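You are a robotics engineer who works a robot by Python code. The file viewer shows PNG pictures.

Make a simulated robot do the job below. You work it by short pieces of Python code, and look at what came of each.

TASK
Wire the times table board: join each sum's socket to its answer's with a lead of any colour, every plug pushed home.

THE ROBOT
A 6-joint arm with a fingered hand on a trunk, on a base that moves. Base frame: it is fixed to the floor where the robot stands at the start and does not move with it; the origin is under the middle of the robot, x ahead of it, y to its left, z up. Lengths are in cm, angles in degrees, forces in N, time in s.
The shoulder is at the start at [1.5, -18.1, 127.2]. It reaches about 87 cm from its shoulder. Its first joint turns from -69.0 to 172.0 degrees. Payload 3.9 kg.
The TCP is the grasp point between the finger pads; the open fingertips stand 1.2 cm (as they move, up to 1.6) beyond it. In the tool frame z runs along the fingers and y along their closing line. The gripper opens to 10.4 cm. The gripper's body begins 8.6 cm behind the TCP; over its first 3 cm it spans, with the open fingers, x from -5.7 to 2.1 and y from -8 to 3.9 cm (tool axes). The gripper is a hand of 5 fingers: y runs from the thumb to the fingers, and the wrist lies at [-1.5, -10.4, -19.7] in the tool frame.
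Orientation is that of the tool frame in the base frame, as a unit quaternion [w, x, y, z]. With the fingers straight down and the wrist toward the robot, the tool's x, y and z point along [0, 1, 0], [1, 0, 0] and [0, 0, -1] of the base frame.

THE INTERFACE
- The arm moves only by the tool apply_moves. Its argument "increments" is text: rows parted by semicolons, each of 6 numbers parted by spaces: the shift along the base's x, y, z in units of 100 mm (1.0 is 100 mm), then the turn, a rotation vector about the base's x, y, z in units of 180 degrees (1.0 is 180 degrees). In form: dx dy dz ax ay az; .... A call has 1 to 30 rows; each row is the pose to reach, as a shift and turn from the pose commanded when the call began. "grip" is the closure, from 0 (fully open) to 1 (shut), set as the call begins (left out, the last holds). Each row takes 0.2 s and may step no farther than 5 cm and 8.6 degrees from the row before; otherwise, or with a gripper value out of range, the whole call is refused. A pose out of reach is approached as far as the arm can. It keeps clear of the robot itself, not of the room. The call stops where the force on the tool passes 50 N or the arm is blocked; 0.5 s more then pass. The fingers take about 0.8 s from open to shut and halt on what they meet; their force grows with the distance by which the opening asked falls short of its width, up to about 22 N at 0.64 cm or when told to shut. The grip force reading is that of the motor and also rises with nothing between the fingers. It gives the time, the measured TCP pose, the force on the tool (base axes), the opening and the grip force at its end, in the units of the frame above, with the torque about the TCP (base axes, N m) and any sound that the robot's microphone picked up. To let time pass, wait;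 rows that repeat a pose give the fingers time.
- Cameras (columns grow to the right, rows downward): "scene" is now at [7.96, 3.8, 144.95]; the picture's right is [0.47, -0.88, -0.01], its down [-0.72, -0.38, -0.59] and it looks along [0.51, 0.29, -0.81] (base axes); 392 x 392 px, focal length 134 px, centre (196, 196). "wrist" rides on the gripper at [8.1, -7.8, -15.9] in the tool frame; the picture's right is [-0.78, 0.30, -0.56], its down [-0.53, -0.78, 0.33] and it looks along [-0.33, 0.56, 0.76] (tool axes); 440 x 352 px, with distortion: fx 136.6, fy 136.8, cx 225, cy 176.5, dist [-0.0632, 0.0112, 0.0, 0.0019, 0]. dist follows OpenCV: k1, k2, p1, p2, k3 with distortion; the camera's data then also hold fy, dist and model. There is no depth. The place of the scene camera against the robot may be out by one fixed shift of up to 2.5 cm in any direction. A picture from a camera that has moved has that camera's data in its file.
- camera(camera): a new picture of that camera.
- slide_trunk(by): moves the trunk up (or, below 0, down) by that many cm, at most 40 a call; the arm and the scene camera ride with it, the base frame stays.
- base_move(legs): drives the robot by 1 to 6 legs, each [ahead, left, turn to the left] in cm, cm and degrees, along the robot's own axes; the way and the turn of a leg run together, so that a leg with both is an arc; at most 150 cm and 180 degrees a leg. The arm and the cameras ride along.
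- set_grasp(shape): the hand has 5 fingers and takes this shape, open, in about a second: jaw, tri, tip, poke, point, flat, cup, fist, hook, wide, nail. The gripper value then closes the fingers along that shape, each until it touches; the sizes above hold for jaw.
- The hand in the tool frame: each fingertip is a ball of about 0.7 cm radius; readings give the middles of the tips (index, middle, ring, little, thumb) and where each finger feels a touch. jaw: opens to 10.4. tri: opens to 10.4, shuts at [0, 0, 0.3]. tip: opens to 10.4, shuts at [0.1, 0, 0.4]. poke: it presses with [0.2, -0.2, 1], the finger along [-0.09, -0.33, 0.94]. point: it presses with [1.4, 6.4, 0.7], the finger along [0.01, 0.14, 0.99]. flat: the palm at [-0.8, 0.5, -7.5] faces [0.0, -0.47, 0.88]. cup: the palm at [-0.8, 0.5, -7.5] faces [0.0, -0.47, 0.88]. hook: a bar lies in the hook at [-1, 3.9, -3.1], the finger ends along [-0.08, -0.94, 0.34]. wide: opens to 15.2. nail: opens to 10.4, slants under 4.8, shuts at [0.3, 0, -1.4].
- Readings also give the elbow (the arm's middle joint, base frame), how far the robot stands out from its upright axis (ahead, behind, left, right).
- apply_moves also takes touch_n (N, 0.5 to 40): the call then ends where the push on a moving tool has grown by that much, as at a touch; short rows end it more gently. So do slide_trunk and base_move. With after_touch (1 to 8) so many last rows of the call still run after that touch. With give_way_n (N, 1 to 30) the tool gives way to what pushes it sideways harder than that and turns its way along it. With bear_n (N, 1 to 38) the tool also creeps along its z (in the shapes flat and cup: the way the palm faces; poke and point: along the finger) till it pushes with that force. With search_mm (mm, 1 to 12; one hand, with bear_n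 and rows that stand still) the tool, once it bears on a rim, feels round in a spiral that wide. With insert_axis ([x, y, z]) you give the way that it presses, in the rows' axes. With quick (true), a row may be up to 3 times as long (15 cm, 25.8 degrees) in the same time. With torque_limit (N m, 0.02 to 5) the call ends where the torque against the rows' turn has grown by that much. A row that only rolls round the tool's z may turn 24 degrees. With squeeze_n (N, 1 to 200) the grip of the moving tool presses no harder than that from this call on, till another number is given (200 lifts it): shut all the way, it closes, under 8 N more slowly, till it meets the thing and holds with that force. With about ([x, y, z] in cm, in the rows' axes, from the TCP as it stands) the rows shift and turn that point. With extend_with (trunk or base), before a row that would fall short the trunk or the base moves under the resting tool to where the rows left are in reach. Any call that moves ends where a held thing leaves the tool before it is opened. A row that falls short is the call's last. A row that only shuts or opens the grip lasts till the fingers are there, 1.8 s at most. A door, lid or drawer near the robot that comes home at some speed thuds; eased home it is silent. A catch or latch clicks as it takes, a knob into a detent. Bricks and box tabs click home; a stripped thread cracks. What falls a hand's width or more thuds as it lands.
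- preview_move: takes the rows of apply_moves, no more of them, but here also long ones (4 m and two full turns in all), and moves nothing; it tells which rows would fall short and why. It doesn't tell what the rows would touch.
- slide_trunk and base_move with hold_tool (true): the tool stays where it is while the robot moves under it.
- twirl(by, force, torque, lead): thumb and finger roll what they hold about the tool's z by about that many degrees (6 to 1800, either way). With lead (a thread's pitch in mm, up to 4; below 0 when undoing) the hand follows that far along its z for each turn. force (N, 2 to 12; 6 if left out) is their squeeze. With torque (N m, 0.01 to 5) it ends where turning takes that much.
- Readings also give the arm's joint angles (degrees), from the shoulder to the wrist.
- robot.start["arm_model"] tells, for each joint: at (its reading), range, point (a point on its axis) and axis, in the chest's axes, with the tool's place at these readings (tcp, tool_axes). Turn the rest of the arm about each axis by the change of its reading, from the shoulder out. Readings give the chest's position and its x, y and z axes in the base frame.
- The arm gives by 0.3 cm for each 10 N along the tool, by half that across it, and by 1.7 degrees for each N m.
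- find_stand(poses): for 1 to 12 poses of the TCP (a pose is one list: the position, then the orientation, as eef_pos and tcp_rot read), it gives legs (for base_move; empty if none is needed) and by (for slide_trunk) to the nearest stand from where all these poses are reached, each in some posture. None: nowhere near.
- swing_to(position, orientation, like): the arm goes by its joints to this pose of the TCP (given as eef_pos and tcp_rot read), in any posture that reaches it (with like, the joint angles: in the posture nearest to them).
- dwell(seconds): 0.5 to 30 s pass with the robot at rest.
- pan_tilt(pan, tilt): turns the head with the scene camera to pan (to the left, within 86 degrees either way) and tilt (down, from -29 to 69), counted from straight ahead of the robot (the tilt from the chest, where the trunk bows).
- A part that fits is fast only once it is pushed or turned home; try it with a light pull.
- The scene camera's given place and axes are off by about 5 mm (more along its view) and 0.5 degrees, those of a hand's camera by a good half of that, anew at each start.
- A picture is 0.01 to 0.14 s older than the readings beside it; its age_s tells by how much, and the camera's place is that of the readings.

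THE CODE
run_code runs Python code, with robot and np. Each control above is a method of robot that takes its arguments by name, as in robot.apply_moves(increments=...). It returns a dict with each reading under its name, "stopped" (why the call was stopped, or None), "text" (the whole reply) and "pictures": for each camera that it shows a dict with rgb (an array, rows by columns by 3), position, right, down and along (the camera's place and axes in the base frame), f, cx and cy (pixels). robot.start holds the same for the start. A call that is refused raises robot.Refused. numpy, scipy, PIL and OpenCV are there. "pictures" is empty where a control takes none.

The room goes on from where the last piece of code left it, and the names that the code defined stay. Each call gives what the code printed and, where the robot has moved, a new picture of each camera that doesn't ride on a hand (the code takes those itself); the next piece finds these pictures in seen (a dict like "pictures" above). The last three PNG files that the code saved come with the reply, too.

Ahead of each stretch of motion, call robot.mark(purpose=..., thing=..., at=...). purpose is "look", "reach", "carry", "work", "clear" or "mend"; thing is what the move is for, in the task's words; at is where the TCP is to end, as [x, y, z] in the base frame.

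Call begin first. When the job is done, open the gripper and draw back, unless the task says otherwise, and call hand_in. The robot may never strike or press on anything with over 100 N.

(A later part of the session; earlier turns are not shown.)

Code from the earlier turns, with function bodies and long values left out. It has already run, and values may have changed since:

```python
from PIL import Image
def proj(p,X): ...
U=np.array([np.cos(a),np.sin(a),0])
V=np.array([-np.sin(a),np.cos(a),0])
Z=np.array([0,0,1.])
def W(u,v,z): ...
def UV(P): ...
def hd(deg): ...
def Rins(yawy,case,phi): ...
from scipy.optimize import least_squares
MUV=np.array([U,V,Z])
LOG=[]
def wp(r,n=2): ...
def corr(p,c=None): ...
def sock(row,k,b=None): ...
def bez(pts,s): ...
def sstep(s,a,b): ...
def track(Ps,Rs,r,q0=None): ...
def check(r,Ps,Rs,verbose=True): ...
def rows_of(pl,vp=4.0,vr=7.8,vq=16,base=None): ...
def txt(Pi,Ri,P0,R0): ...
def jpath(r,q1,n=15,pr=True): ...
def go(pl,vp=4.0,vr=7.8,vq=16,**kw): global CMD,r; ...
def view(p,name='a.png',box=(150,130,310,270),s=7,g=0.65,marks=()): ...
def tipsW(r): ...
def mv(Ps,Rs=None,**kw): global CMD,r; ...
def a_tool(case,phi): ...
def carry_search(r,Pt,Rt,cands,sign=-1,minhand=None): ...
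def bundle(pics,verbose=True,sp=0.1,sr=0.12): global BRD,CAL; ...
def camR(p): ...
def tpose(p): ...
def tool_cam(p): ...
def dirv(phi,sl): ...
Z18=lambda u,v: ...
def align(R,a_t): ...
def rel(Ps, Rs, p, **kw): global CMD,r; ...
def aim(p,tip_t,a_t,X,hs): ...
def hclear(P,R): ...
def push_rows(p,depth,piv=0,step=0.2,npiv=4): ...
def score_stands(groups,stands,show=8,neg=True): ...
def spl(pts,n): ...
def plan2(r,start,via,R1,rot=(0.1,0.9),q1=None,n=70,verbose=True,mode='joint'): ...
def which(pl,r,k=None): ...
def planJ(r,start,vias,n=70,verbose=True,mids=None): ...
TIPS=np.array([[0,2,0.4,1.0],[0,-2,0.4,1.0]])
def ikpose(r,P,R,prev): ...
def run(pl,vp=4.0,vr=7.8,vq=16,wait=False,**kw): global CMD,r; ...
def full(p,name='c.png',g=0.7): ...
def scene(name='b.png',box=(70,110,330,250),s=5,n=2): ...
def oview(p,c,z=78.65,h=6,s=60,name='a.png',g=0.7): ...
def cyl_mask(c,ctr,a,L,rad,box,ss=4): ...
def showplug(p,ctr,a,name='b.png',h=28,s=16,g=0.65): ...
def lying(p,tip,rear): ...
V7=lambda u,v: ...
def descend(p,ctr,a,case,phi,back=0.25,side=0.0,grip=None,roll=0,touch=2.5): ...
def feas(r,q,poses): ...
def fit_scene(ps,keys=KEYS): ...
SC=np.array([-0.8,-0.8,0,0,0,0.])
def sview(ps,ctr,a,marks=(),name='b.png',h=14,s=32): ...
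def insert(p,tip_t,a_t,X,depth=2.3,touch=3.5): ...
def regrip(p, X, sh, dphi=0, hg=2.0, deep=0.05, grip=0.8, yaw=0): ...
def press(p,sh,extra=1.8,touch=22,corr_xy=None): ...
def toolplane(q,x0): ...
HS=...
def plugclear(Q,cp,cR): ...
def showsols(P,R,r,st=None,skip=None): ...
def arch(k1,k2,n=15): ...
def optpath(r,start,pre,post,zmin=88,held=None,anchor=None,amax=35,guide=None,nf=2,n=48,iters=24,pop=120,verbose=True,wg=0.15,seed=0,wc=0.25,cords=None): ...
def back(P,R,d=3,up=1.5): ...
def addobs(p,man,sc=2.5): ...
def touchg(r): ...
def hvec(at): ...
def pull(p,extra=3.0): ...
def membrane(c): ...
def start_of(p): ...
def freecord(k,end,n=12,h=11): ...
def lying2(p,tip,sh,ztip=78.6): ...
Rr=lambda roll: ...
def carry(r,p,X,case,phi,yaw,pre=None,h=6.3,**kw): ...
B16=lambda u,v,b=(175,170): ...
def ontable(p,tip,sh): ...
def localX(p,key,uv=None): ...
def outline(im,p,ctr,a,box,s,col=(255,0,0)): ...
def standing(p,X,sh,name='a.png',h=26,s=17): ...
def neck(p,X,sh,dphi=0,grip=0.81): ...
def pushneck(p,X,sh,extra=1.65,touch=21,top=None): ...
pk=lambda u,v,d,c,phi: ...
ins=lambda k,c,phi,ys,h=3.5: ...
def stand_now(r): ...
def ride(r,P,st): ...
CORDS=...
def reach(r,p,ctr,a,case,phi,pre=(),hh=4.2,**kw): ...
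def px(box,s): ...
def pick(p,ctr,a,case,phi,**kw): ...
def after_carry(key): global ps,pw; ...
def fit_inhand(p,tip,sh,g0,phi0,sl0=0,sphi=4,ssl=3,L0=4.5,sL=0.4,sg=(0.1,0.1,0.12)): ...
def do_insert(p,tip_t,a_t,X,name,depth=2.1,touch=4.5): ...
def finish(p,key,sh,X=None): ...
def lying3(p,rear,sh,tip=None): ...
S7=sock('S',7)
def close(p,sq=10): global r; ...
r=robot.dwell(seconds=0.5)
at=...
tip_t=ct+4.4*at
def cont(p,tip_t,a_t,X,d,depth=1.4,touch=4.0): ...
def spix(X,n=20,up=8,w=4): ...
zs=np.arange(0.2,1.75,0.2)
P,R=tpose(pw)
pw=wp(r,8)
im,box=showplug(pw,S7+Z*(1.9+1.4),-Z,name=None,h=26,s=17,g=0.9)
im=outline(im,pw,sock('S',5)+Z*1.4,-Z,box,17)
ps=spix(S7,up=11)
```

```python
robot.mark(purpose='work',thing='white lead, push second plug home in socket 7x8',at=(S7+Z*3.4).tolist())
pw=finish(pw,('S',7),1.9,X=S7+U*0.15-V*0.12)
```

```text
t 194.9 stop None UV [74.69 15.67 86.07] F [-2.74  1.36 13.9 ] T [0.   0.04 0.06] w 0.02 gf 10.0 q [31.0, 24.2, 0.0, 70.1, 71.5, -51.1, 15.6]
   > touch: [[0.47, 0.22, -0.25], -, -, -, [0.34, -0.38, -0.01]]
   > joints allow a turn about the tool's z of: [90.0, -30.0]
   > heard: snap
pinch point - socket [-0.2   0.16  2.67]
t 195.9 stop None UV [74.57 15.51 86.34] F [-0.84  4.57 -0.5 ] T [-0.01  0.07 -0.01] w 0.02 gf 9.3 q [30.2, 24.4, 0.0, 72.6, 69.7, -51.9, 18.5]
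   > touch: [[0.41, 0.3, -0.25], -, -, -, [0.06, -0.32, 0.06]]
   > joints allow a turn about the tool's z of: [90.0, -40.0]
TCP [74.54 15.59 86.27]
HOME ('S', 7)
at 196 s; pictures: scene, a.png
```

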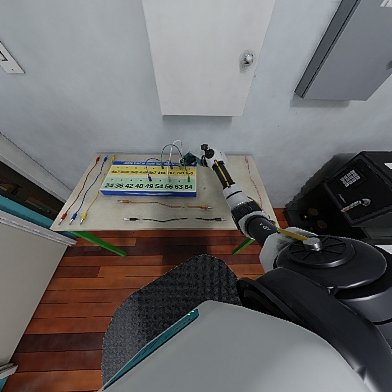

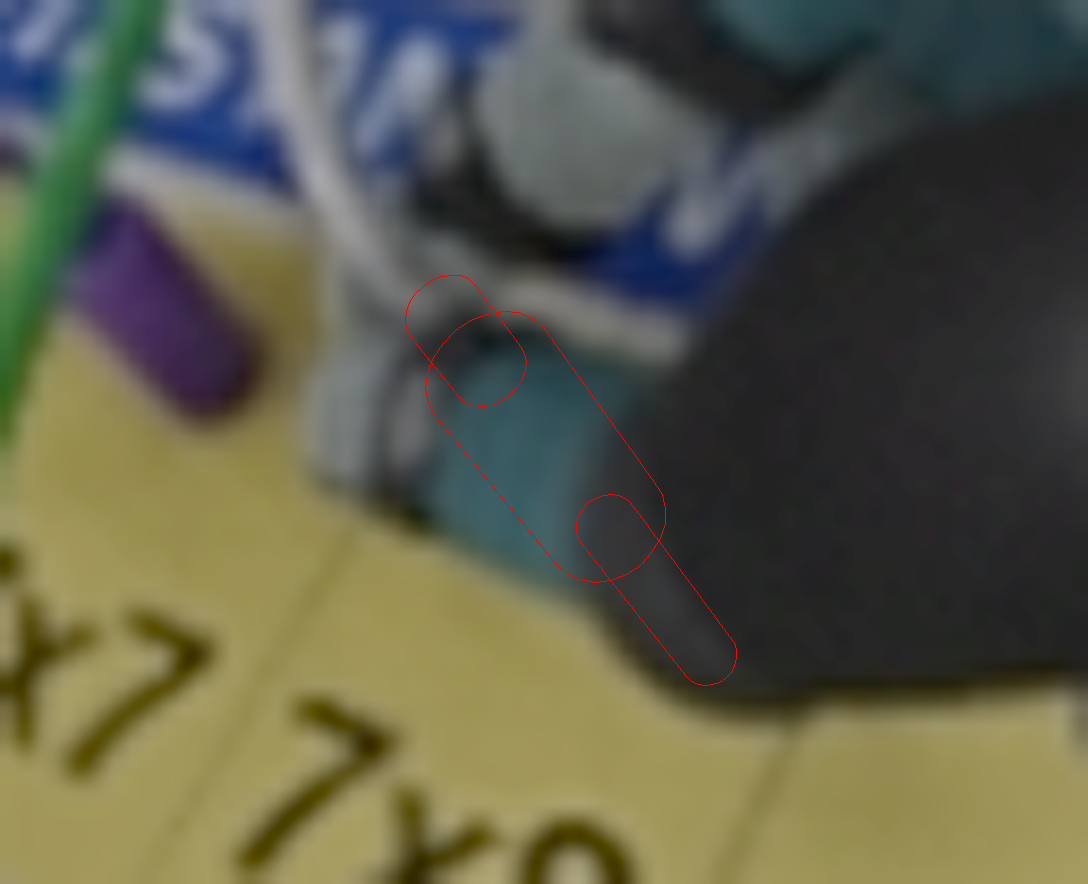

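```python
print([np.round(c[::3],0).tolist() for c in CORDS])
ps=scene(box=(90,120,290,240),s=7,n=8);pw=wp(r,3);full(pw)
print(HS,TIPS)
```

```text
[[[75.0, 26.0, 89.0], [73.0, 24.0, 96.0], [71.0, 20.0, 100.0], [68.0, 15.0, 100.0], [65.0, 12.0, 94.0], [75.0, 26.0, 86.0], [71.0, 20.0, 90.0], [65.0, 12.0, 88.0], [74.0, 25.0, 91.0], [69.0, 17.0, 95.0], [65.0, 11.0, 87.0]], [[65.0, 32.0, 87.0], [69.0, 32.0, 94.0], [77.0, 29.0, 89.0], [67.0, 32.0, 88.0], [65.0, 32.0, 86.0], [77.0, 29.0, 88.0]], [[75.0, 21.0, 87.0], [78.0, 22.0, 91.0]]]
[[  0.6   2.6  -2.    0.9]
 [  1.    2.8  -5.8   1.3]
 [  0.2  -2.9  -3.2   1. ]
 [  0.4  -2.9  -6.3   1.6]
 [ -1.1   2.8  -2.    0.8]
 [ -2.8   2.7  -2.4   0.8]
 [ -4.3   2.3  -3.3   0.8]
 [ -4.3   2.   -6.5   1.5]
 [ -4.   -1.5 -10.    1.8]
 [  0.3  -1.5 -10.    2. ]
 [ -1.5  -4.5 -12.    3.5]
 [ -1.5  -7.1 -15.3   4. ]
 [ -3.2  -0.7  -6.2   1.2]
 [  8.5  -8.5 -16.8   2.7]] [[ 0.   2.   0.4  1. ]
 [ 0.  -2.   0.4  1. ]]
at 196 s; pictures: b.png, c.png
```

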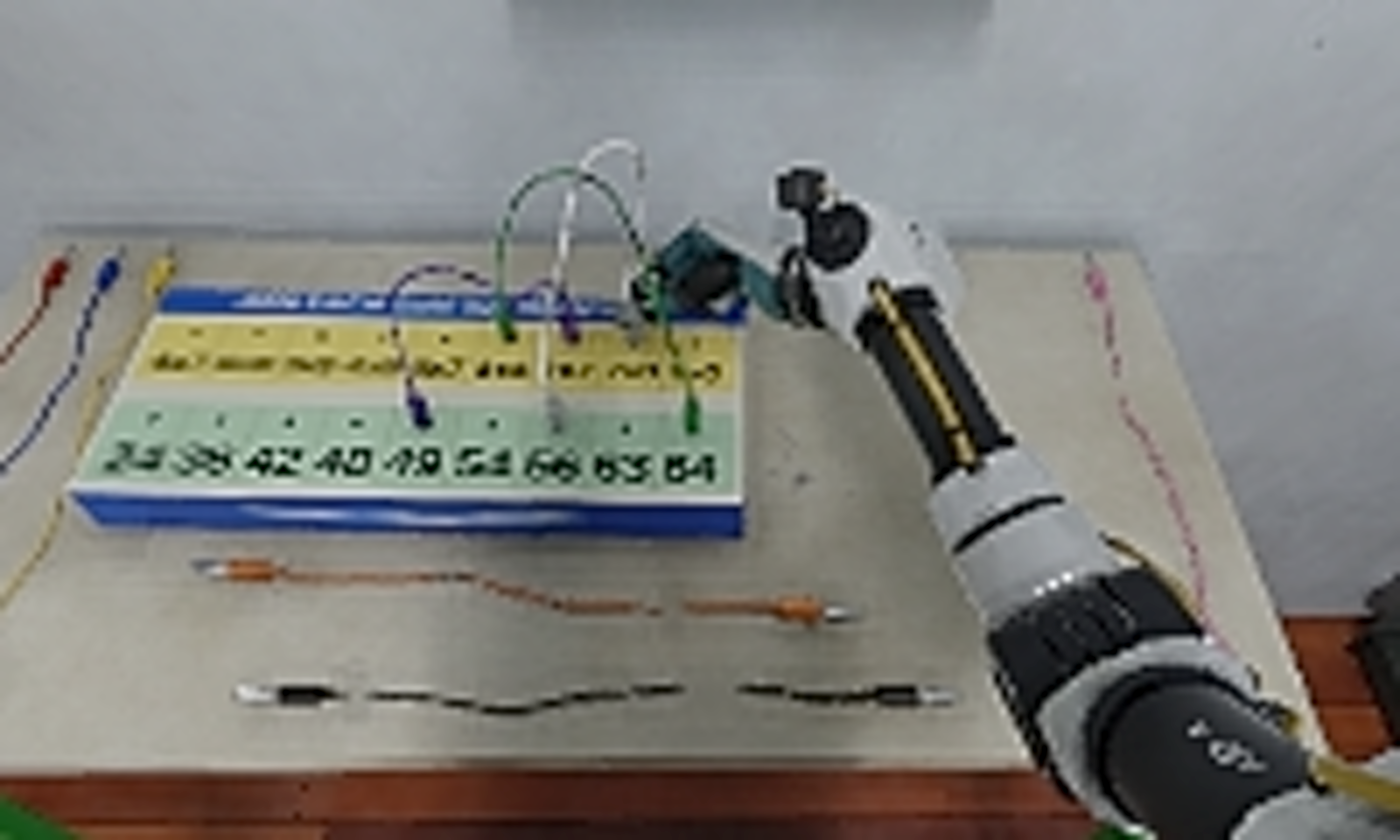

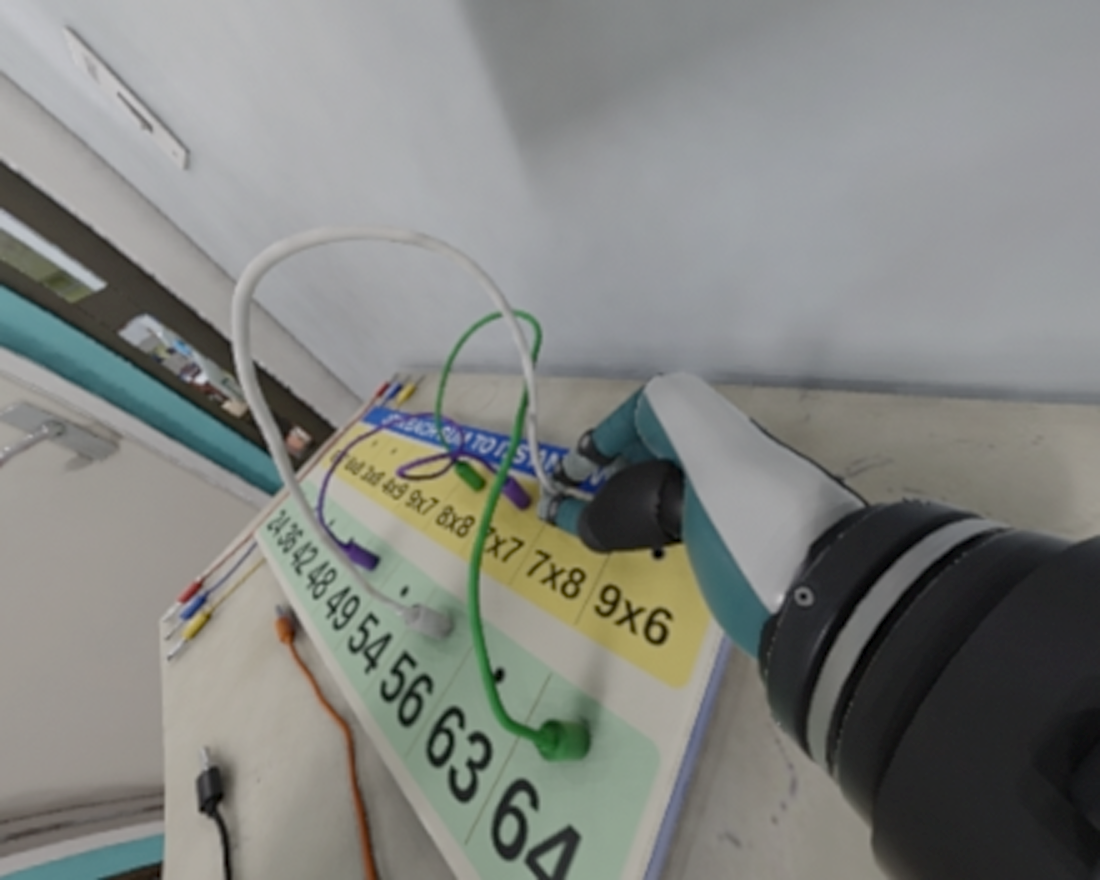

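```python
def fitcord(init,views,L=38,n=20,free_end=False):
    # init: UV polyline; views: list of (camera, polyline px)
    def rs(C,n):
        d=np.r_[0,np.cumsum(np.linalg.norm(np.diff(C,axis=0),axis=1))];t=np.linspace(0,d[-1],n);return np.c_[tuple(np.interp(t,d,C[:,i]) for i in range(C.shape[1]))]
    C0=rs(np.array(init,float),n);vs=[(c,rs(np.array(pl,float),150),np.array(pl,float)) for c,pl in views]
    def f(x):
        C=np.vstack([C0[0],x.reshape(-1,3),C0[-1]]);out=[];Cd=rs(C,100);B=Cd@MUV;Bn=C@MUV
        for c,dn,pl in vs:
            out.append(np.linalg.norm(proj(c,Bn)[:,None]-dn,axis=2).min(1)/1.0)
            out.append(np.linalg.norm(proj(c,B)[None]-pl[:,None],axis=2).min(1)/1.0)
        out.append((np.linalg.norm(np.diff(C,axis=0),axis=1)-L/(n-1))/0.25);out.append(np.diff(C,2,axis=0).ravel()/0.8)
        return np.concatenate(out)
    s=least_squares(f,C0[1:-1].ravel(),loss='soft_l1',max_nfev=60);print('cost %.1f'%s.cost)
    return np.vstack([C0[0],s.x.reshape(-1,3),C0[-1]])
print(np.allclose(UV(np.array([1.,2,3])),MUV@np.array([1.,2,3])))
sp=lambda L:[(90+(x+.5)/7-.5,120+(y+.5)/7-.5) for x,y in L];fp=lambda L:[((x+.5)/2.5-.5,(y+.5)/2.5-.5) for x,y in L]
top=lambda k:UV(sock(*k))+[0,0,3.8]
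cs,cw=corr(ps,SC),corr(pw)
CW=fitcord(np.vstack([top(('A',6)),arch(('A',6),('S',7)),top(('S',7))]),[(cs,sp([(552,392),(545,370),(548,300),(562,230),(575,185),(595,155),(625,143),(640,160),(640,230),(635,300)])),(cw,fp([(405,610),(370,590),(300,500),(255,400),(240,310),(270,255),(350,233),(440,250),(500,300),(530,380),(540,470),(550,490)]))])
CG=fitcord(np.vstack([top(('S',5)),arch(('S',5),('A',8)),top(('A',8))]),[(cs,sp([(503,305),(500,260),(510,205),(540,180),(570,172),(600,185),(630,220),(652,270),(672,340),(690,390)])),(cw,fp([(455,458),(440,425),(450,360),(480,322),(515,312),(538,330),(520,420),(490,510),(475,580),(482,670),(510,725),(535,736)]))])
CP_=fitcord([top(('A',4)),(66,32,92),(70,32,95),(76,29,92),(77,29,87),(73,28,85),(76,25,88),(76,22,90),top(('S',6))],[(cs,sp([(412,392),(400,360),(397,300),(410,275),(440,267),(490,280),(505,310),(530,295),(555,283),(567,305)])),(cw,fp([(346,546),(322,515),(335,455),(380,422),(430,413),(460,430),(450,460),(415,475),(398,472),(420,460),(460,458),(490,470),(502,480)]))],n=24)
for C in (CW,CG,CP_): print(np.round(C[::2],0).astype(int).tolist())
```

```text
True
cost 36.3
cost 101.2
cost 79.0
[[65, 21, 87], [66, 21, 90], [67, 21, 94], [68, 20, 97], [70, 19, 100], [71, 17, 101], [75, 16, 101], [77, 14, 97], [76, 15, 92], [75, 16, 89]]
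[[75, 26, 87], [78, 26, 91], [79, 25, 92], [78, 23, 93], [78, 19, 95], [78, 16, 96], [75, 14, 94], [71, 13, 93], [72, 15, 91], [67, 13, 90]]
[[65, 32, 87], [67, 32, 89], [69, 32, 90], [72, 31, 91], [73, 28, 89], [75, 28, 90], [77, 29, 88], [76, 27, 87], [72, 27, 88], [75, 25, 87], [74, 23, 89], [74, 21, 88]]
at 196 s; pictures: none, as the robot has not moved
```

```python
CORDS=[CORDS[0],CG,CP_,membrane(CW)]
P,R=tpose(pw);ctr=W(46.3,-27.8,78.65);a=hd(180)
pl=reach(r,pw,ctr,a,'A',58,pre=[back(P,R,4,0.8)])
for y in (100,106,112,118):
    print(y);showsols(sock('A',5)+Z*3.4,Rins(y,'A',58),r)
for y in (5,12,20):
    print(y);showsols(sock('S',8)+Z*3.4,Rins(y,'B',60),r)
```

```text
ok True cost 26.1 marg 15 det -21.4..-8.6 hand 0.4 arm 8.0 rows 19 end [  -6.   72.   66.  118. -100.  -76.]
    hand table 4.6 step 89 part 6
    hand board 0.4 step 0 part 6
    (75 16 86.3) (75 12 86.9) (75 8 88.4) (73 4 89.9) (69 -1 90.6) (65 -5 90.5) (62 -9 89.4) (59 -14 88.1) (56 -19 87.3) (54 -22 86.7) (52 -24 85.9) (50 -27 85.4) (49 -28 85.1)
    plugs [ 0.3  2.5  6.2  9.1 10.7 14.  19.2 24.3 28.5 31.4 33.9 35.7] 
    cords [ 0.4  1.7  4.9  8.9 10.9 14.4 19.6 25.  29.  31.9 34.5 36.3]
   [-12.  71.  67. 118. -95. -79.] e 0.01 marg 20 det -11.7 hand 1.0 arm 12.4
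every row is in reach
100
    [ 17 -11 101  16 -55 -97] marg 12 det -21.5 hand 3.1 arm 10.5 plug 1.4 ('A', 6) part 2
106
    [  17   -6  101   25  -59 -101] marg 17 det -22.4 hand 3.1 arm 9.9 plug 1.1 ('A', 6) part 2
112
    [  18   -2  101   34  -62 -105] marg 21 det -23.2 hand 3.1 arm 9.5 plug 0.7 ('A', 6) part 2
118
    [  20    1  100   42  -65 -109] marg 24 det -24.0 hand 3.1 arm 9.2 plug 0.5 ('A', 6) part 2
5
    [ 22  31  81  69 -45  27] marg 54 det -18.5 hand 0.9 arm 10.9 plug 5.4 ('S', 7) part 0
12
    [ 27  32  74  79 -52  16] marg 55 det -19.8 hand 0.7 arm 10.7 plug 5.2 ('S', 7) part 0
20
    [ 34  32  62  85 -61   4] marg 54 det -20.2 hand 0.6 arm 8.3 plug 4.9 ('S', 7) part 0
at 196 s; pictures: scene
```

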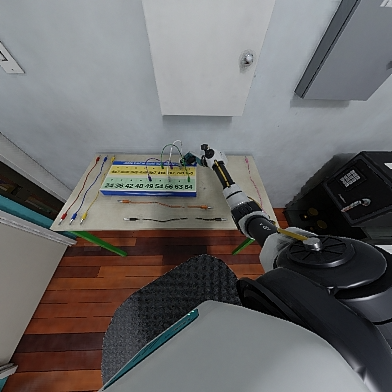

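```python
for i,p in enumerate(LOG):
    P,R=tpose(p);u=UV(P);z=UV(R[:,2]);y=UV(R[:,1])
    print(i,np.round(u,1),'zdir %.0f el %.0f'%(np.degrees(np.arctan2(z[1],z[0])),np.degrees(np.arcsin(z[2]))),'yaw %.0f'%np.degrees(np.arctan2(y[1],y[0])))
```

```text
0 [ 62.9  24.3 106.5] zdir -156 el -90 yaw 20
1 [63.  24.3 93.6] zdir 120 el -90 yaw 20
2 [67.3 17.3 93.6] zdir 136 el -90 yaw 25
3 [78.4 43.  94.5] zdir 90 el -57 yaw 0
4 [87.7 38.5 81.4] zdir 90 el -57 yaw 0
5 [87.7 38.3 79.3] zdir 90 el -57 yaw -0
6 [87.7 38.2 79.3] zdir 90 el -57 yaw -0
7 [75.3 26.3 89.3] zdir 15 el -33 yaw 105
8 [74.  26.2 86.6] zdir 14 el -30 yaw 105
9 [73.5 26.  85.1] zdir 14 el -35 yaw 105
10 [74.6 26.2 85.7] zdir 14 el -35 yaw 105
11 [74.9 26.3 85. ] zdir 14 el -35 yaw 105
12 [74.9 26.4 84.5] zdir 14 el -34 yaw 105
13 [74.8 26.4 84.7] zdir 14 el -35 yaw 105
14 [74.8 26.2 84.7] zdir 14 el -36 yaw 105
15 [86.8 -2.2 83.2] zdir -90 el -53 yaw 0
16 [87.4  0.4 79.2] zdir -97 el -53 yaw -7
17 [87.2  0.4 79.3] zdir -97 el -53 yaw -7
18 [87.2  0.4 79.3] zdir -97 el -53 yaw -7
19 [64.7 11.  89.5] zdir 130 el -37 yaw 40
20 [65.1 10.5 86.6] zdir 130 el -37 yaw 40
21 [64.7 11.  86.8] zdir 130 el -46 yaw 40
22 [64.4 11.3 84. ] zdir 130 el -46 yaw 40
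23 [64.3 11.4 84.6] zdir 130 el -46 yaw 40
24 [84.8  4.4 82.7] zdir -95 el -62 yaw -5
25 [83.7  5.  80.5] zdir -93 el -62 yaw -3
26 [84.5  4.9 79.4] zdir -105 el -63 yaw -8
27 [84.3  4.8 79.3] zdir -96 el -63 yaw -6
28 [84.4  4.7 79.4] zdir -96 el -63 yaw -6
29 [74.6 20.6 89.1] zdir 110 el -28 yaw 20
30 [74.8 20.4 87.2] zdir 110 el -27 yaw 20
31 [74.5 20.4 86.4] zdir 110 el -27 yaw 20
32 [74.6 20.9 87.1] zdir 110 el -46 yaw 20
33 [74.4 21.6 84.6] zdir 110 el -45 yaw 21
34 [74.7 20.8 88.7] zdir 110 el -45 yaw 21
35 [75.  20.1 88.6] zdir 110 el -45 yaw 21
36 [74.9 20.2 88.6] zdir 110 el -45 yaw 21
37 [75.1 20.7 86.4] zdir 109 el -45 yaw 21
38 [74.9 20.9 86.6] zdir 110 el -45 yaw 20
39 [75.  20.8 86.9] zdir 110 el -45 yaw 20
40 [84.7 41.5 84.7] zdir 101 el -65 yaw -2
41 [85.3 41.1 79.2] zdir 94 el -65 yaw -0
42 [85.2 41.  79.3] zdir 94 el -65 yaw -0
43 [64.7 31.7 89.4] zdir 15 el -25 yaw 105
44 [64.8 31.3 86.7] zdir 14 el -17 yaw 105
45 [65.2 31.5 88.6] zdir 13 el -22 yaw 105
46 [64.9 31.7 86.6] zdir 14 el -21 yaw 105
47 [64.9 31.8 86.9] zdir 14 el -22 yaw 105
48 [57.5 13.1 94.8] zdir 18 el -22 yaw 109
49 [ 49.3 -17.   82.8] zdir 180 el -58 yaw 90
50 [ 46.6 -17.1  79.4] zdir -180 el -58 yaw 90
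51 [ 46.6 -17.1  79.4] zdir -180 el -58 yaw 90
52 [64.6 21.1 89.3] zdir 22 el -32 yaw 112
53 [64.6 21.1 87. ] zdir 22 el -30 yaw 112
54 [64.9 21.2 88.4] zdir 22 el -30 yaw 112
55 [64.7 21.3 86.4] zdir 22 el -28 yaw 112
56 [64.8 21.1 87.2] zdir 22 el -30 yaw 112
57 [80.2 -7.2 82.7] zdir -76 el -60 yaw 15
58 [80.1 -6.1 79.2] zdir -75 el -60 yaw 15
59 [80.  -6.2 79.4] zdir -75 el -60 yaw 15
60 [80.  -6.2 79.3] zdir -75 el -60 yaw 15
61 [74.5 15.4 89.1] zdir 102 el -30 yaw 12
62 [74.9 15.3 87.5] zdir 102 el -30 yaw 12
63 [74.6 15.1 87.5] zdir 102 el -30 yaw 12
64 [74.6 15.1 87.5] zdir 102 el -30 yaw 12
65 [74.5 14.9 87.8] zdir 102 el -30 yaw 12
66 [74.7 14.8 86.4] zdir 102 el -30 yaw 12
67 [74.8 15.6 88.6] zdir 102 el -30 yaw 12
68 [74.8 15.6 88.6] zdir 102 el -30 yaw 12
69 [74.6 15.6 85.9] zdir 102 el -29 yaw 12
70 [74.5 15.6 86.3] zdir 102 el -30 yaw 12
71 [74.5 15.6 86.3] zdir 102 el -30 yaw 12
at 196 s; pictures: none, as the robot has not moved
```

```python
robot.mark(purpose='reach',thing='pink lead, near plug',at=pl['P'][-1].tolist())
run(pl,4.0,wait=True,grip=0.73)
pw=wp(r,5);full(pw);im,box=showplug(pw,ctr,a,name='a.png',h=28,s=16);print(box)
ps=scene(box=(120,130,230,210),s=10,n=6)
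```

```text
t 201.7 stop None UV [ 49.36 -27.93  83.33] F [ 0.38 -0.52  0.5 ] T [-0.02 -0.01  0.  ] w 2.72 gf 0.1 q [-7.3, 73.6, 0.0, 67.4, 119.9, -99.2, -75.1]
   > joints allow a turn about the tool's z of: [10.0, -10.0]
rows 20 err [ 0.06 -0.13  0.48] [ 0.52  0.4  -0.09]
[172 178 240 234]
at 202 s; pictures: scene, c.png, a.png, b.png
```

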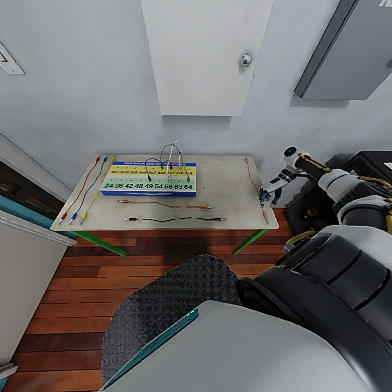

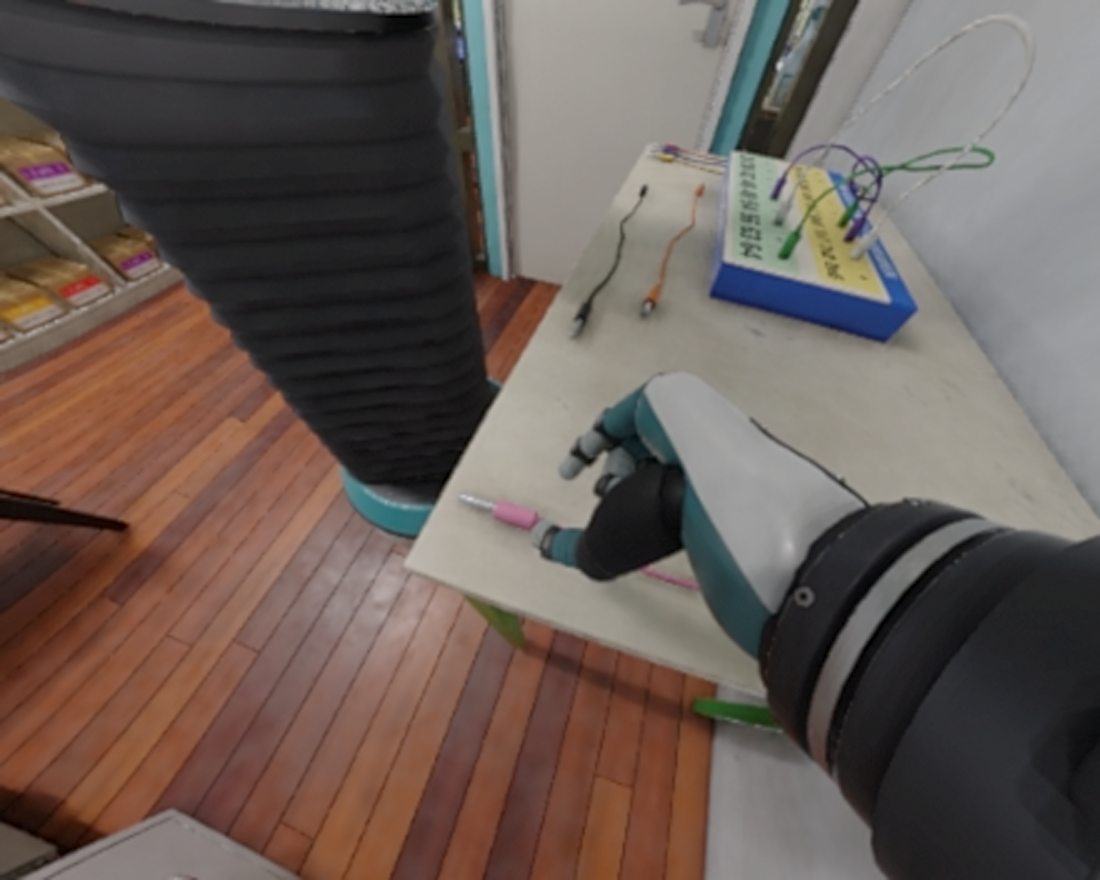

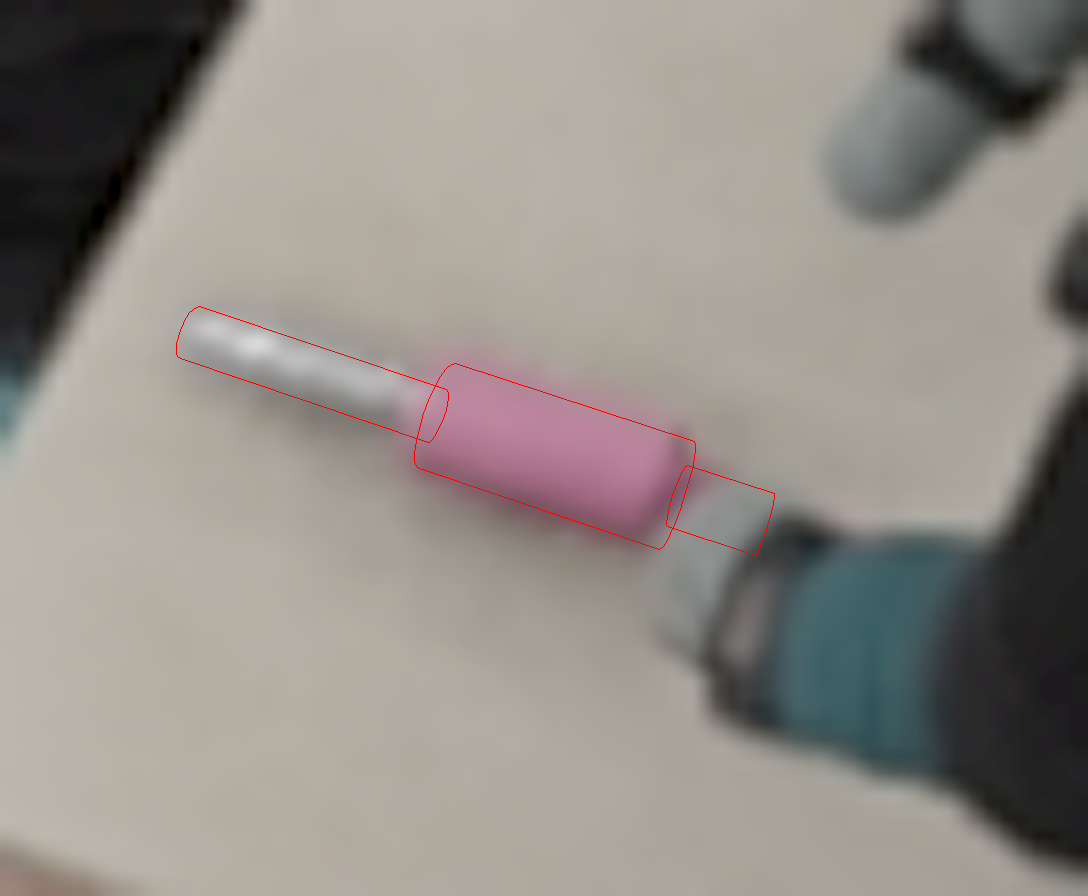

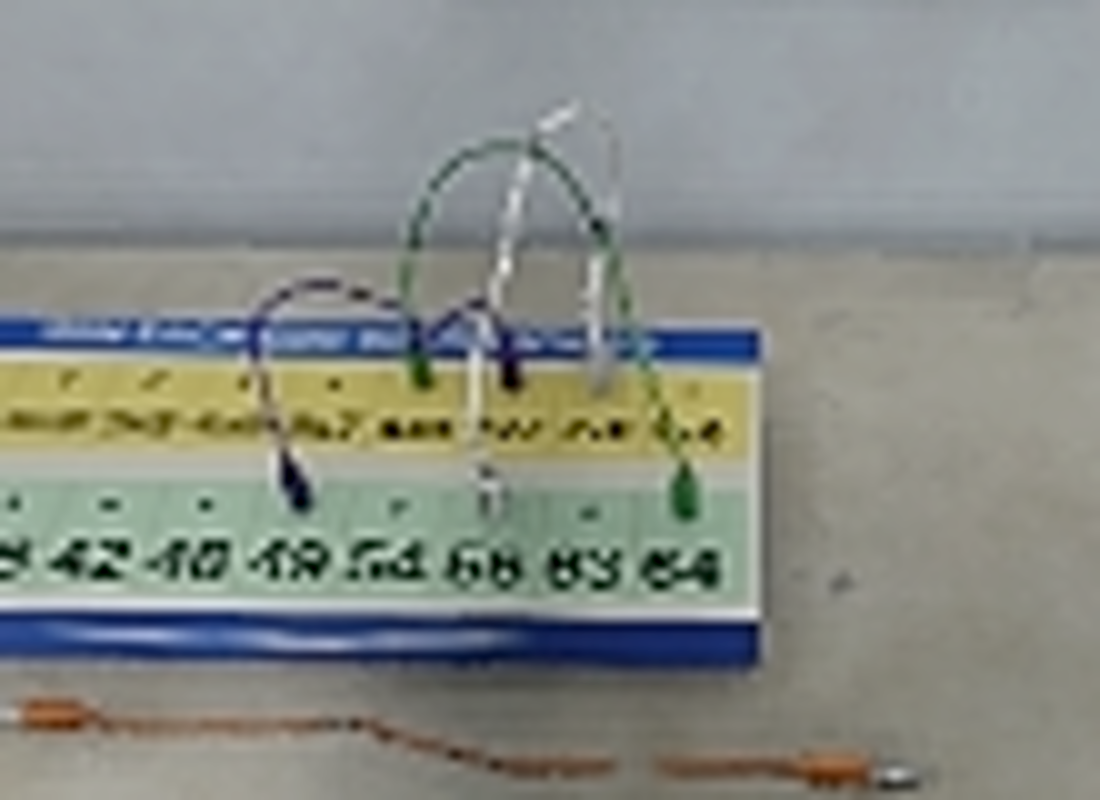

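```python
B=px(box,16);ctr,a=lying2(pw,B(183,329),B(430,412))
robot.mark(purpose='reach',thing='pink lead, near plug',at=(ctr+Z*0.65).tolist())
pw,ok=pick(pw,ctr,a,'A',58)
view(pw,name='a.png',box=(175,170,245,220),s=16,g=0.7);print(ok)
```

```text
pin 3.02 ctr [ 46.21 -27.8   78.65] dir 179.7
hand clearance 0.99 6 target [ 46.72 -27.8   79.27]
t 205.2 stop stopped in row 13: the force on the tool changed by as much as was asked; the commanded pose now lies on the row's line, as far along as the tool got UV [ 46.95 -28.05  79.32] F [-0.88 -0.59  0.8 ] T [-0.02  0.04  0.  ] w 2.73 gf 0.0 q [-14.0, 72.2, 0.0, 69.6, 119.8, -92.9, -77.7]
   > touch: [-, -, -, -, [-0.57, -2.46, 1.19]]
   > joints allow a turn about the tool's z of: [20.0, -20.0]
   > stopped in row 13: the force on the tool changed by as much as was asked; the commanded pose now lies on the row's line, as far along as the tool got
down at [ 46.85 -27.95  79.22] off [ 0.13 -0.15 -0.05]
t 206.1 stop None UV [ 46.98 -28.03  79.34] F [-0.34 -0.12  0.3 ] T [-0.02 -0.    0.  ] w 0.83 gf 8.5 q [-13.9, 72.2, 0.0, 69.5, 119.8, -93.0, -77.6]
   > mean force: [-0.11, -0.13, 0.76]
   > touch: [[0.06, 0.57, 0.46], -, -, -, [-0.01, -0.87, 0.51]]
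   > joints allow a turn about the tool's z of: [20.0, -20.0]
[[0.15, 1.12, 0.54], [-0.94, -0.43, -4.75], [-2.49, -0.67, -5.59], [-3.68, -0.81, -6.16], [-0.03, -1.38, 0.34]]
g [ 0.02 -0.15  0.48]
True
at 206 s; pictures: scene, a.png
```

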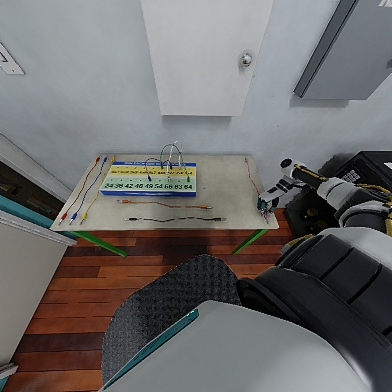

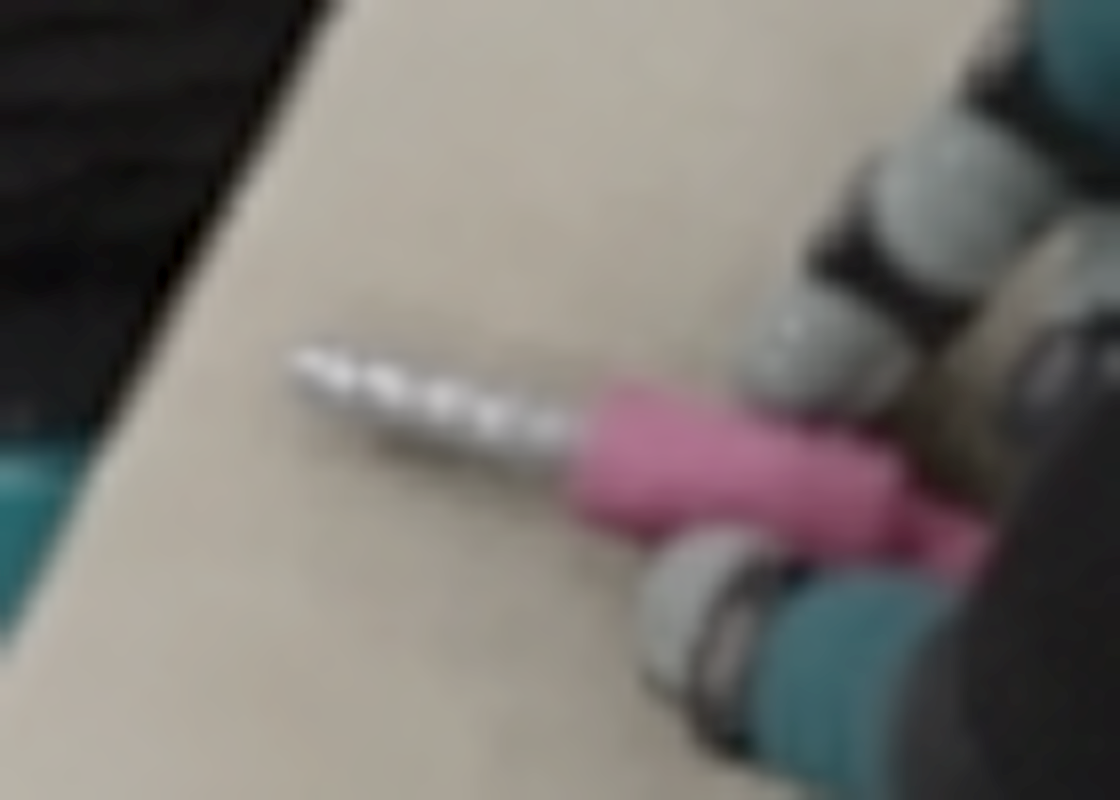

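```python
A_,B_=ontable(pw,B16(287,365),B16(590,445))
A5=sock('A',5);CG2=np.array([(75,26,87),(76,26,90),(78,26,93),(81,24,96),(83,21,97),(82,18,96),(79,16,95),(75,14,94),(71,12,92),(67,11,90),(65,10.6,87)],float);CORDS=[CG2,CP_,membrane(CW)]
pl=carry(r,pw,A5,'A',58,108,zmin=85.5,wc=0.6)
```

```text
on table: tip [ 3.89 -0.23  3.12] sh [ 1.38 -0.06  1.52] phi 57.5 slope -3.2 len 2.98
ok True cost 26.7 marg 14 det -22.1..-8.7 hand 0.9 arm 10.4 rows 19 end [  19.   -6.  105.   26.  -64. -100.]
    hand table 0.9 step 0 part 6
    (47 -28 79.2) (47 -28 82.2) (47 -24 83.3) (49 -18 85.7) (51 -12 88.0) (53 -6 88.8) (55 2 90.1) (57 10 92.4) (58 16 93.9) (60 21 93.4) (62 24 92.8) (64 26 92.1) (65 26 91.2)
    plugs [36.3 36.  30.7 23.8 18.4 12.7  8.6  7.   6.6  3.7  3.6  3.8] 
    cords [37.  36.5 31.1 24.2 18.9 13.2  9.2  7.5  5.5  2.6  2.2  2.3]
   [  17.   -5.  101.   28.  -59. -103.] e 0.00 marg 18 det -22.8 hand 2.4 arm 9.1
every row is in reach
at 206 s; pictures: scene
```

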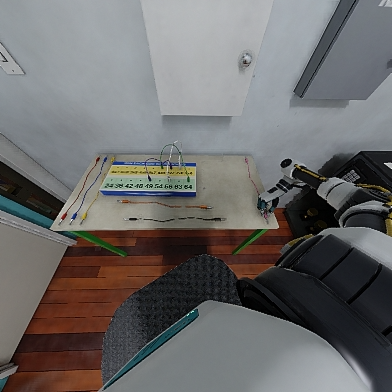

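```python
robot.mark(purpose='carry',thing='pink lead, first plug to socket 54',at=pl['P'][-1].tolist())
run(pl,3.0);after_carry(('A',5));ps=scene(box=(130,125,250,225),s=9,n=4)
```

```text
t 211.6 stop None UV [64.77 26.36 89.51] F [-0.07  0.12 -0.5 ] T [ 0.03 -0.02  0.01] w 0.82 gf 10.1 q [18.9, -6.6, 0.0, 105.5, 25.6, -64.5, -100.3]
   > touch: [[0.05, 0.52, 0.5], -, -, -, [0.02, -0.79, 0.5]]
   > joints allow a turn about the tool's z of: [20.0, -40.0]
rows 24 err [-0.04  0.05  0.18] [ 0.16 -0.    0.05]
[[0.07, 0.91, 0.44], [-0.82, -0.26, -5.97], [-2.56, -0.44, -6.51], [-3.63, -0.47, -7.1], [0.08, -1.31, 0.31]] [ 0.04 -0.14  0.5 ]
at 212 s; pictures: scene, a.png, c.png, b.png
```

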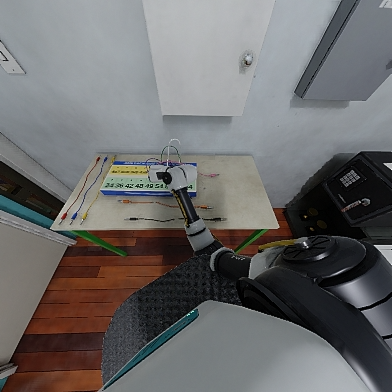

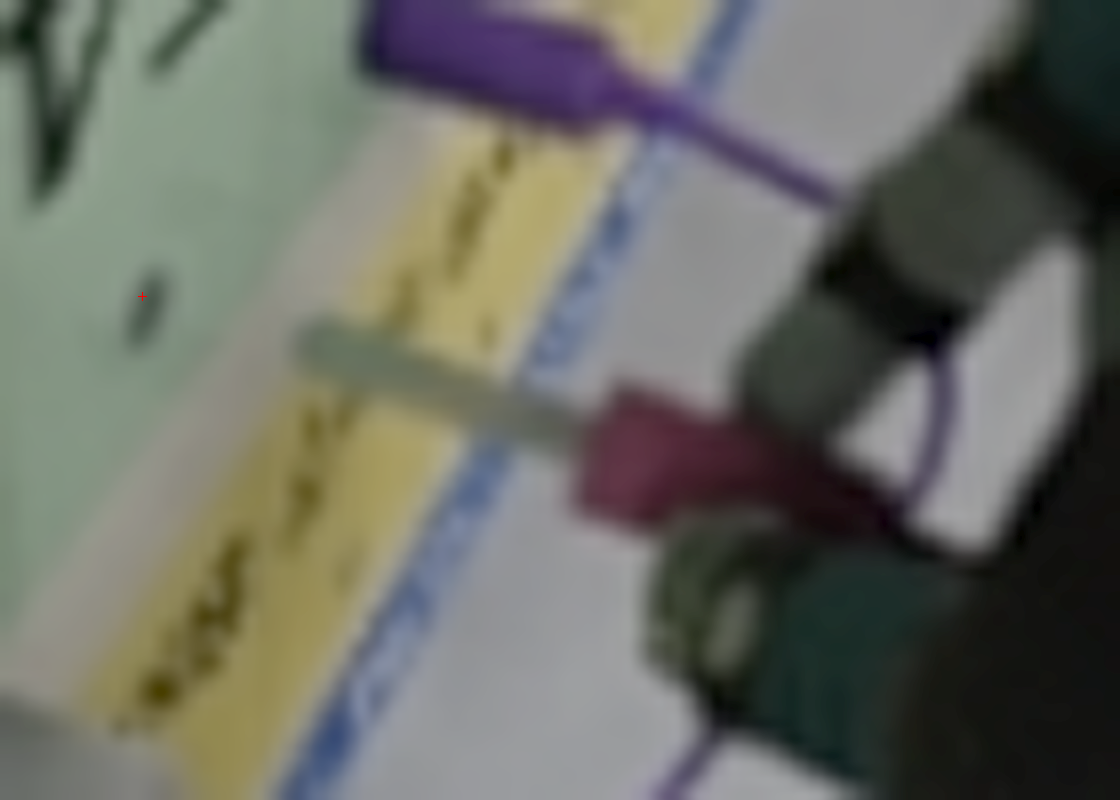

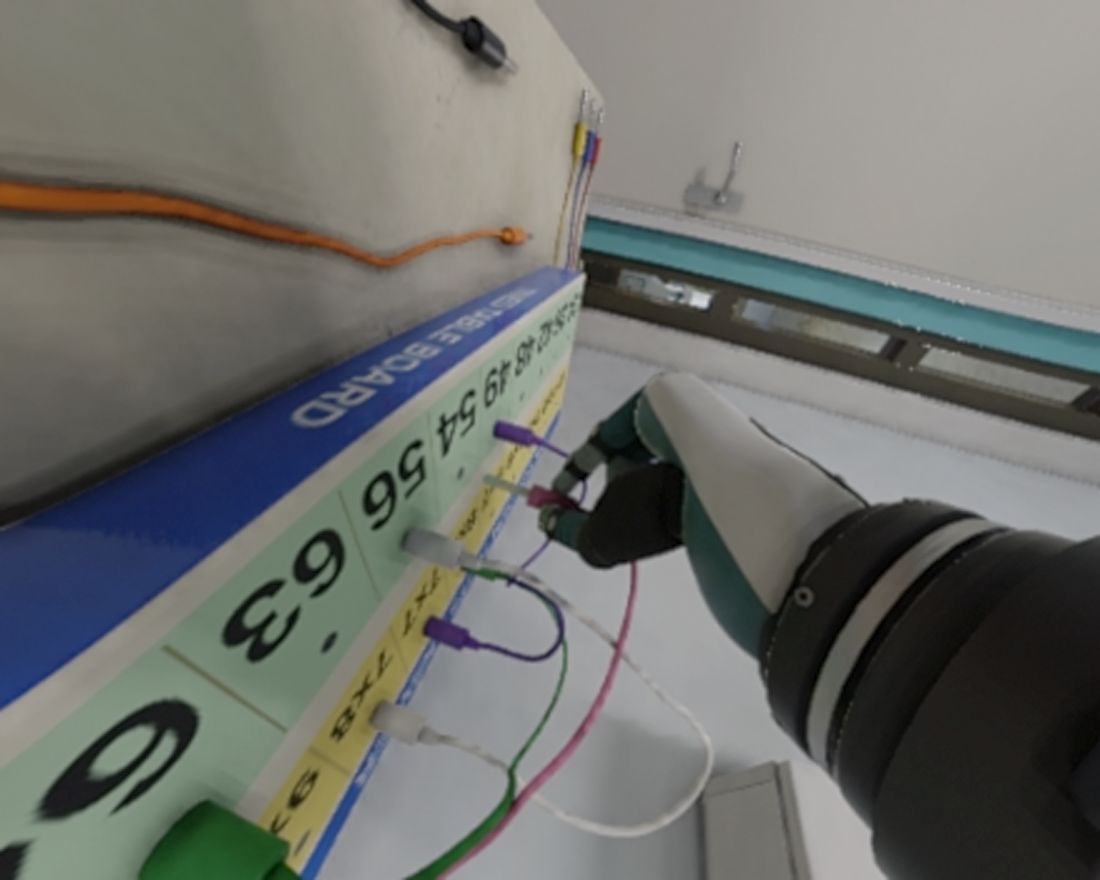

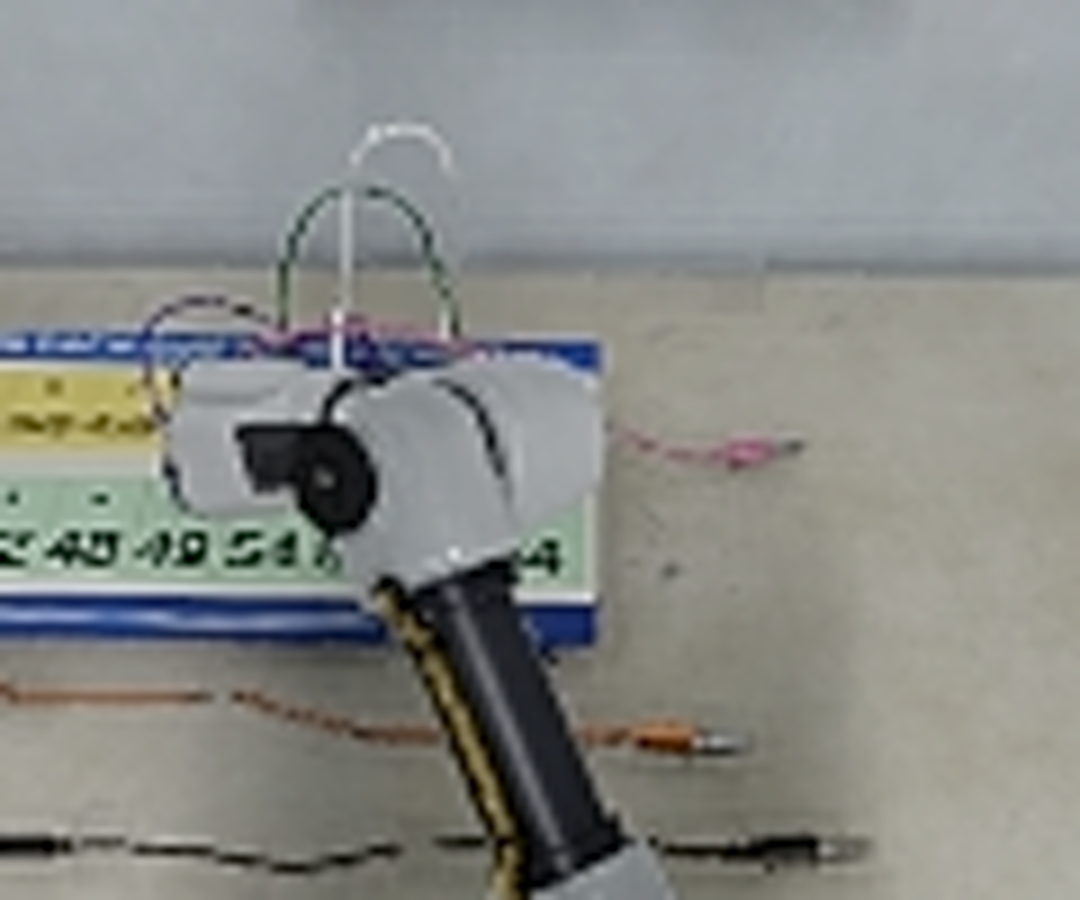

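```python
tip_t,a_t=fit_inhand(pw,B16(293,335),B16(592,447),touchg(r),57.5,sl0=0.5,sphi=3,ssl=3)
X=localX(pw,('A',5),B16(145,312))
pw=do_insert(pw,tip_t,a_t,X,'pink lead, first plug into socket 54',depth=1.5)
```

```text
g [ 0.04 -0.17  0.51] phi 59.2 slope 1.6 L 4.63 tip [ 4.01 -0.05  2.88] sd [0.07 0.09 0.17] res [ 0.17  0.33 -0.07 -0.47  0.04 -0.4   0.12  0.56  0.35  0.31]
socket off [ 0.11 -0.08  0.07]
   [  18.   -7.  104.   25.  -63. -103.] e 0.00 marg 16 det -22.1 hand 5.3 arm 11.8
   [  17.   -6.  102.   27.  -59. -104.] e 0.00 marg 17 det -22.5 hand 3.0 arm 9.9
t 215.1 stop stopped in row 13: the force on the tool changed by as much as was asked; the commanded pose now lies on the row's line, as far along as the tool got UV [64.87 26.29 86.91] F [-1.37 -0.46  1.  ] T [ 0.02  0.01 -0.02] w 0.83 gf 9.7 q [17.3, -6.9, 0.0, 102.4, 25.6, -60.1, -104.1]
   > touch: [[0.01, 0.5, 0.59], -, -, -, [-0.05, -0.76, 0.53]]
   > joints allow a turn about the tool's z of: [10.0, -40.0]
   > stopped in row 13: the force on the tool changed by as much as was asked; the commanded pose now lies on the row's line, as far along as the tool got
tip - socket [-0.09 -0.06 -0.96]
at 215 s; pictures: scene, a.png
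```

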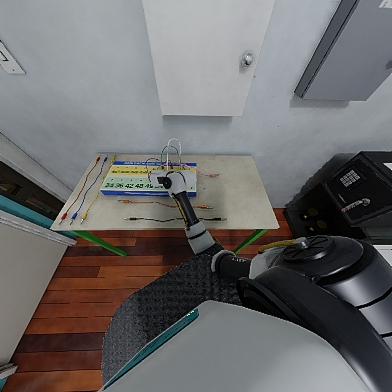

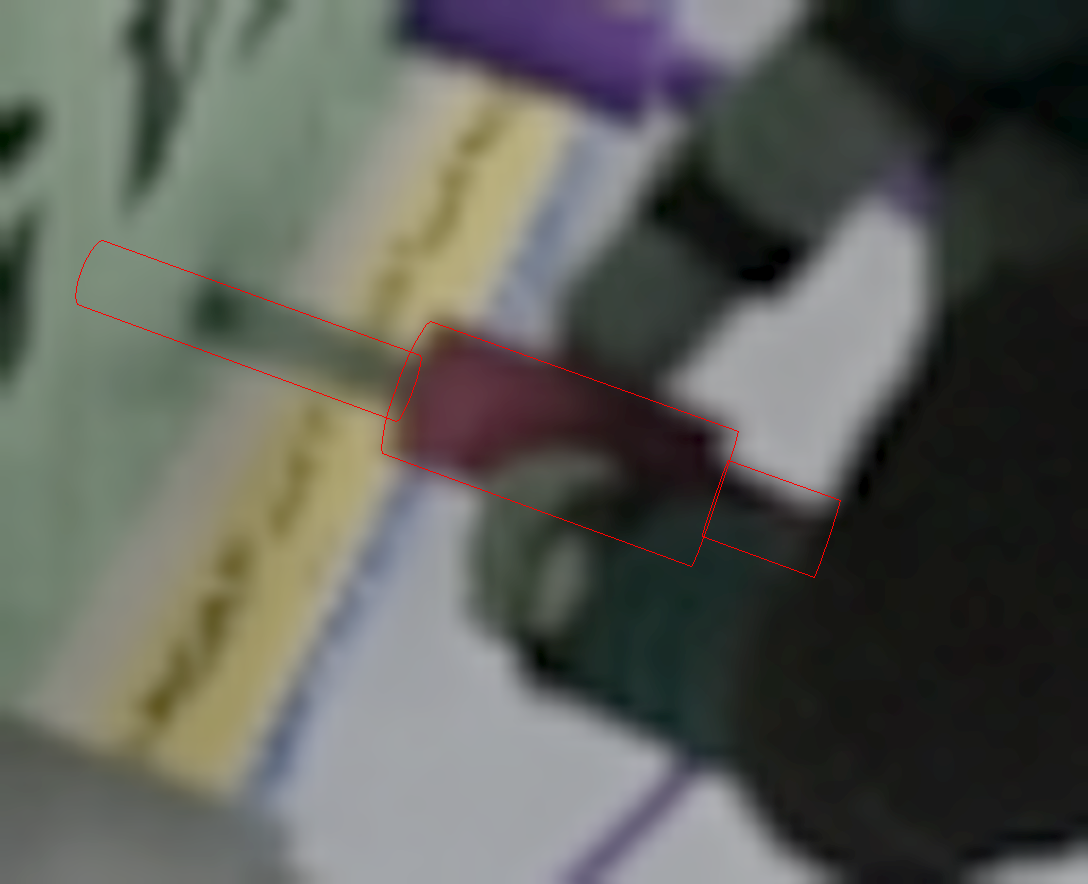

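```python
pw=neck(pw,A5,1.94);im,box=standing(pw,A5,1.94,h=26,s=17);print(box,r['fingertips'][0],r['fingertips'][4])
```

```text
t 217.6 stop None UV [64.99 26.48 88.23] F [-0.17  0.15 -0.7 ] T [-0.   -0.05  0.02] w 1.9 gf 0.0 q [18.3, -7.2, 0.0, 103.6, 24.7, -62.1, -103.0]
   > joints allow a turn about the tool's z of: [20.0, -40.0]
pinch point - socket [ 0.09 -0.1   5.23]
[179 169 243 221] [-0.02, 1.72, 0.35] [-0.03, -1.82, 0.32]
at 218 s; pictures: scene, a.png
```

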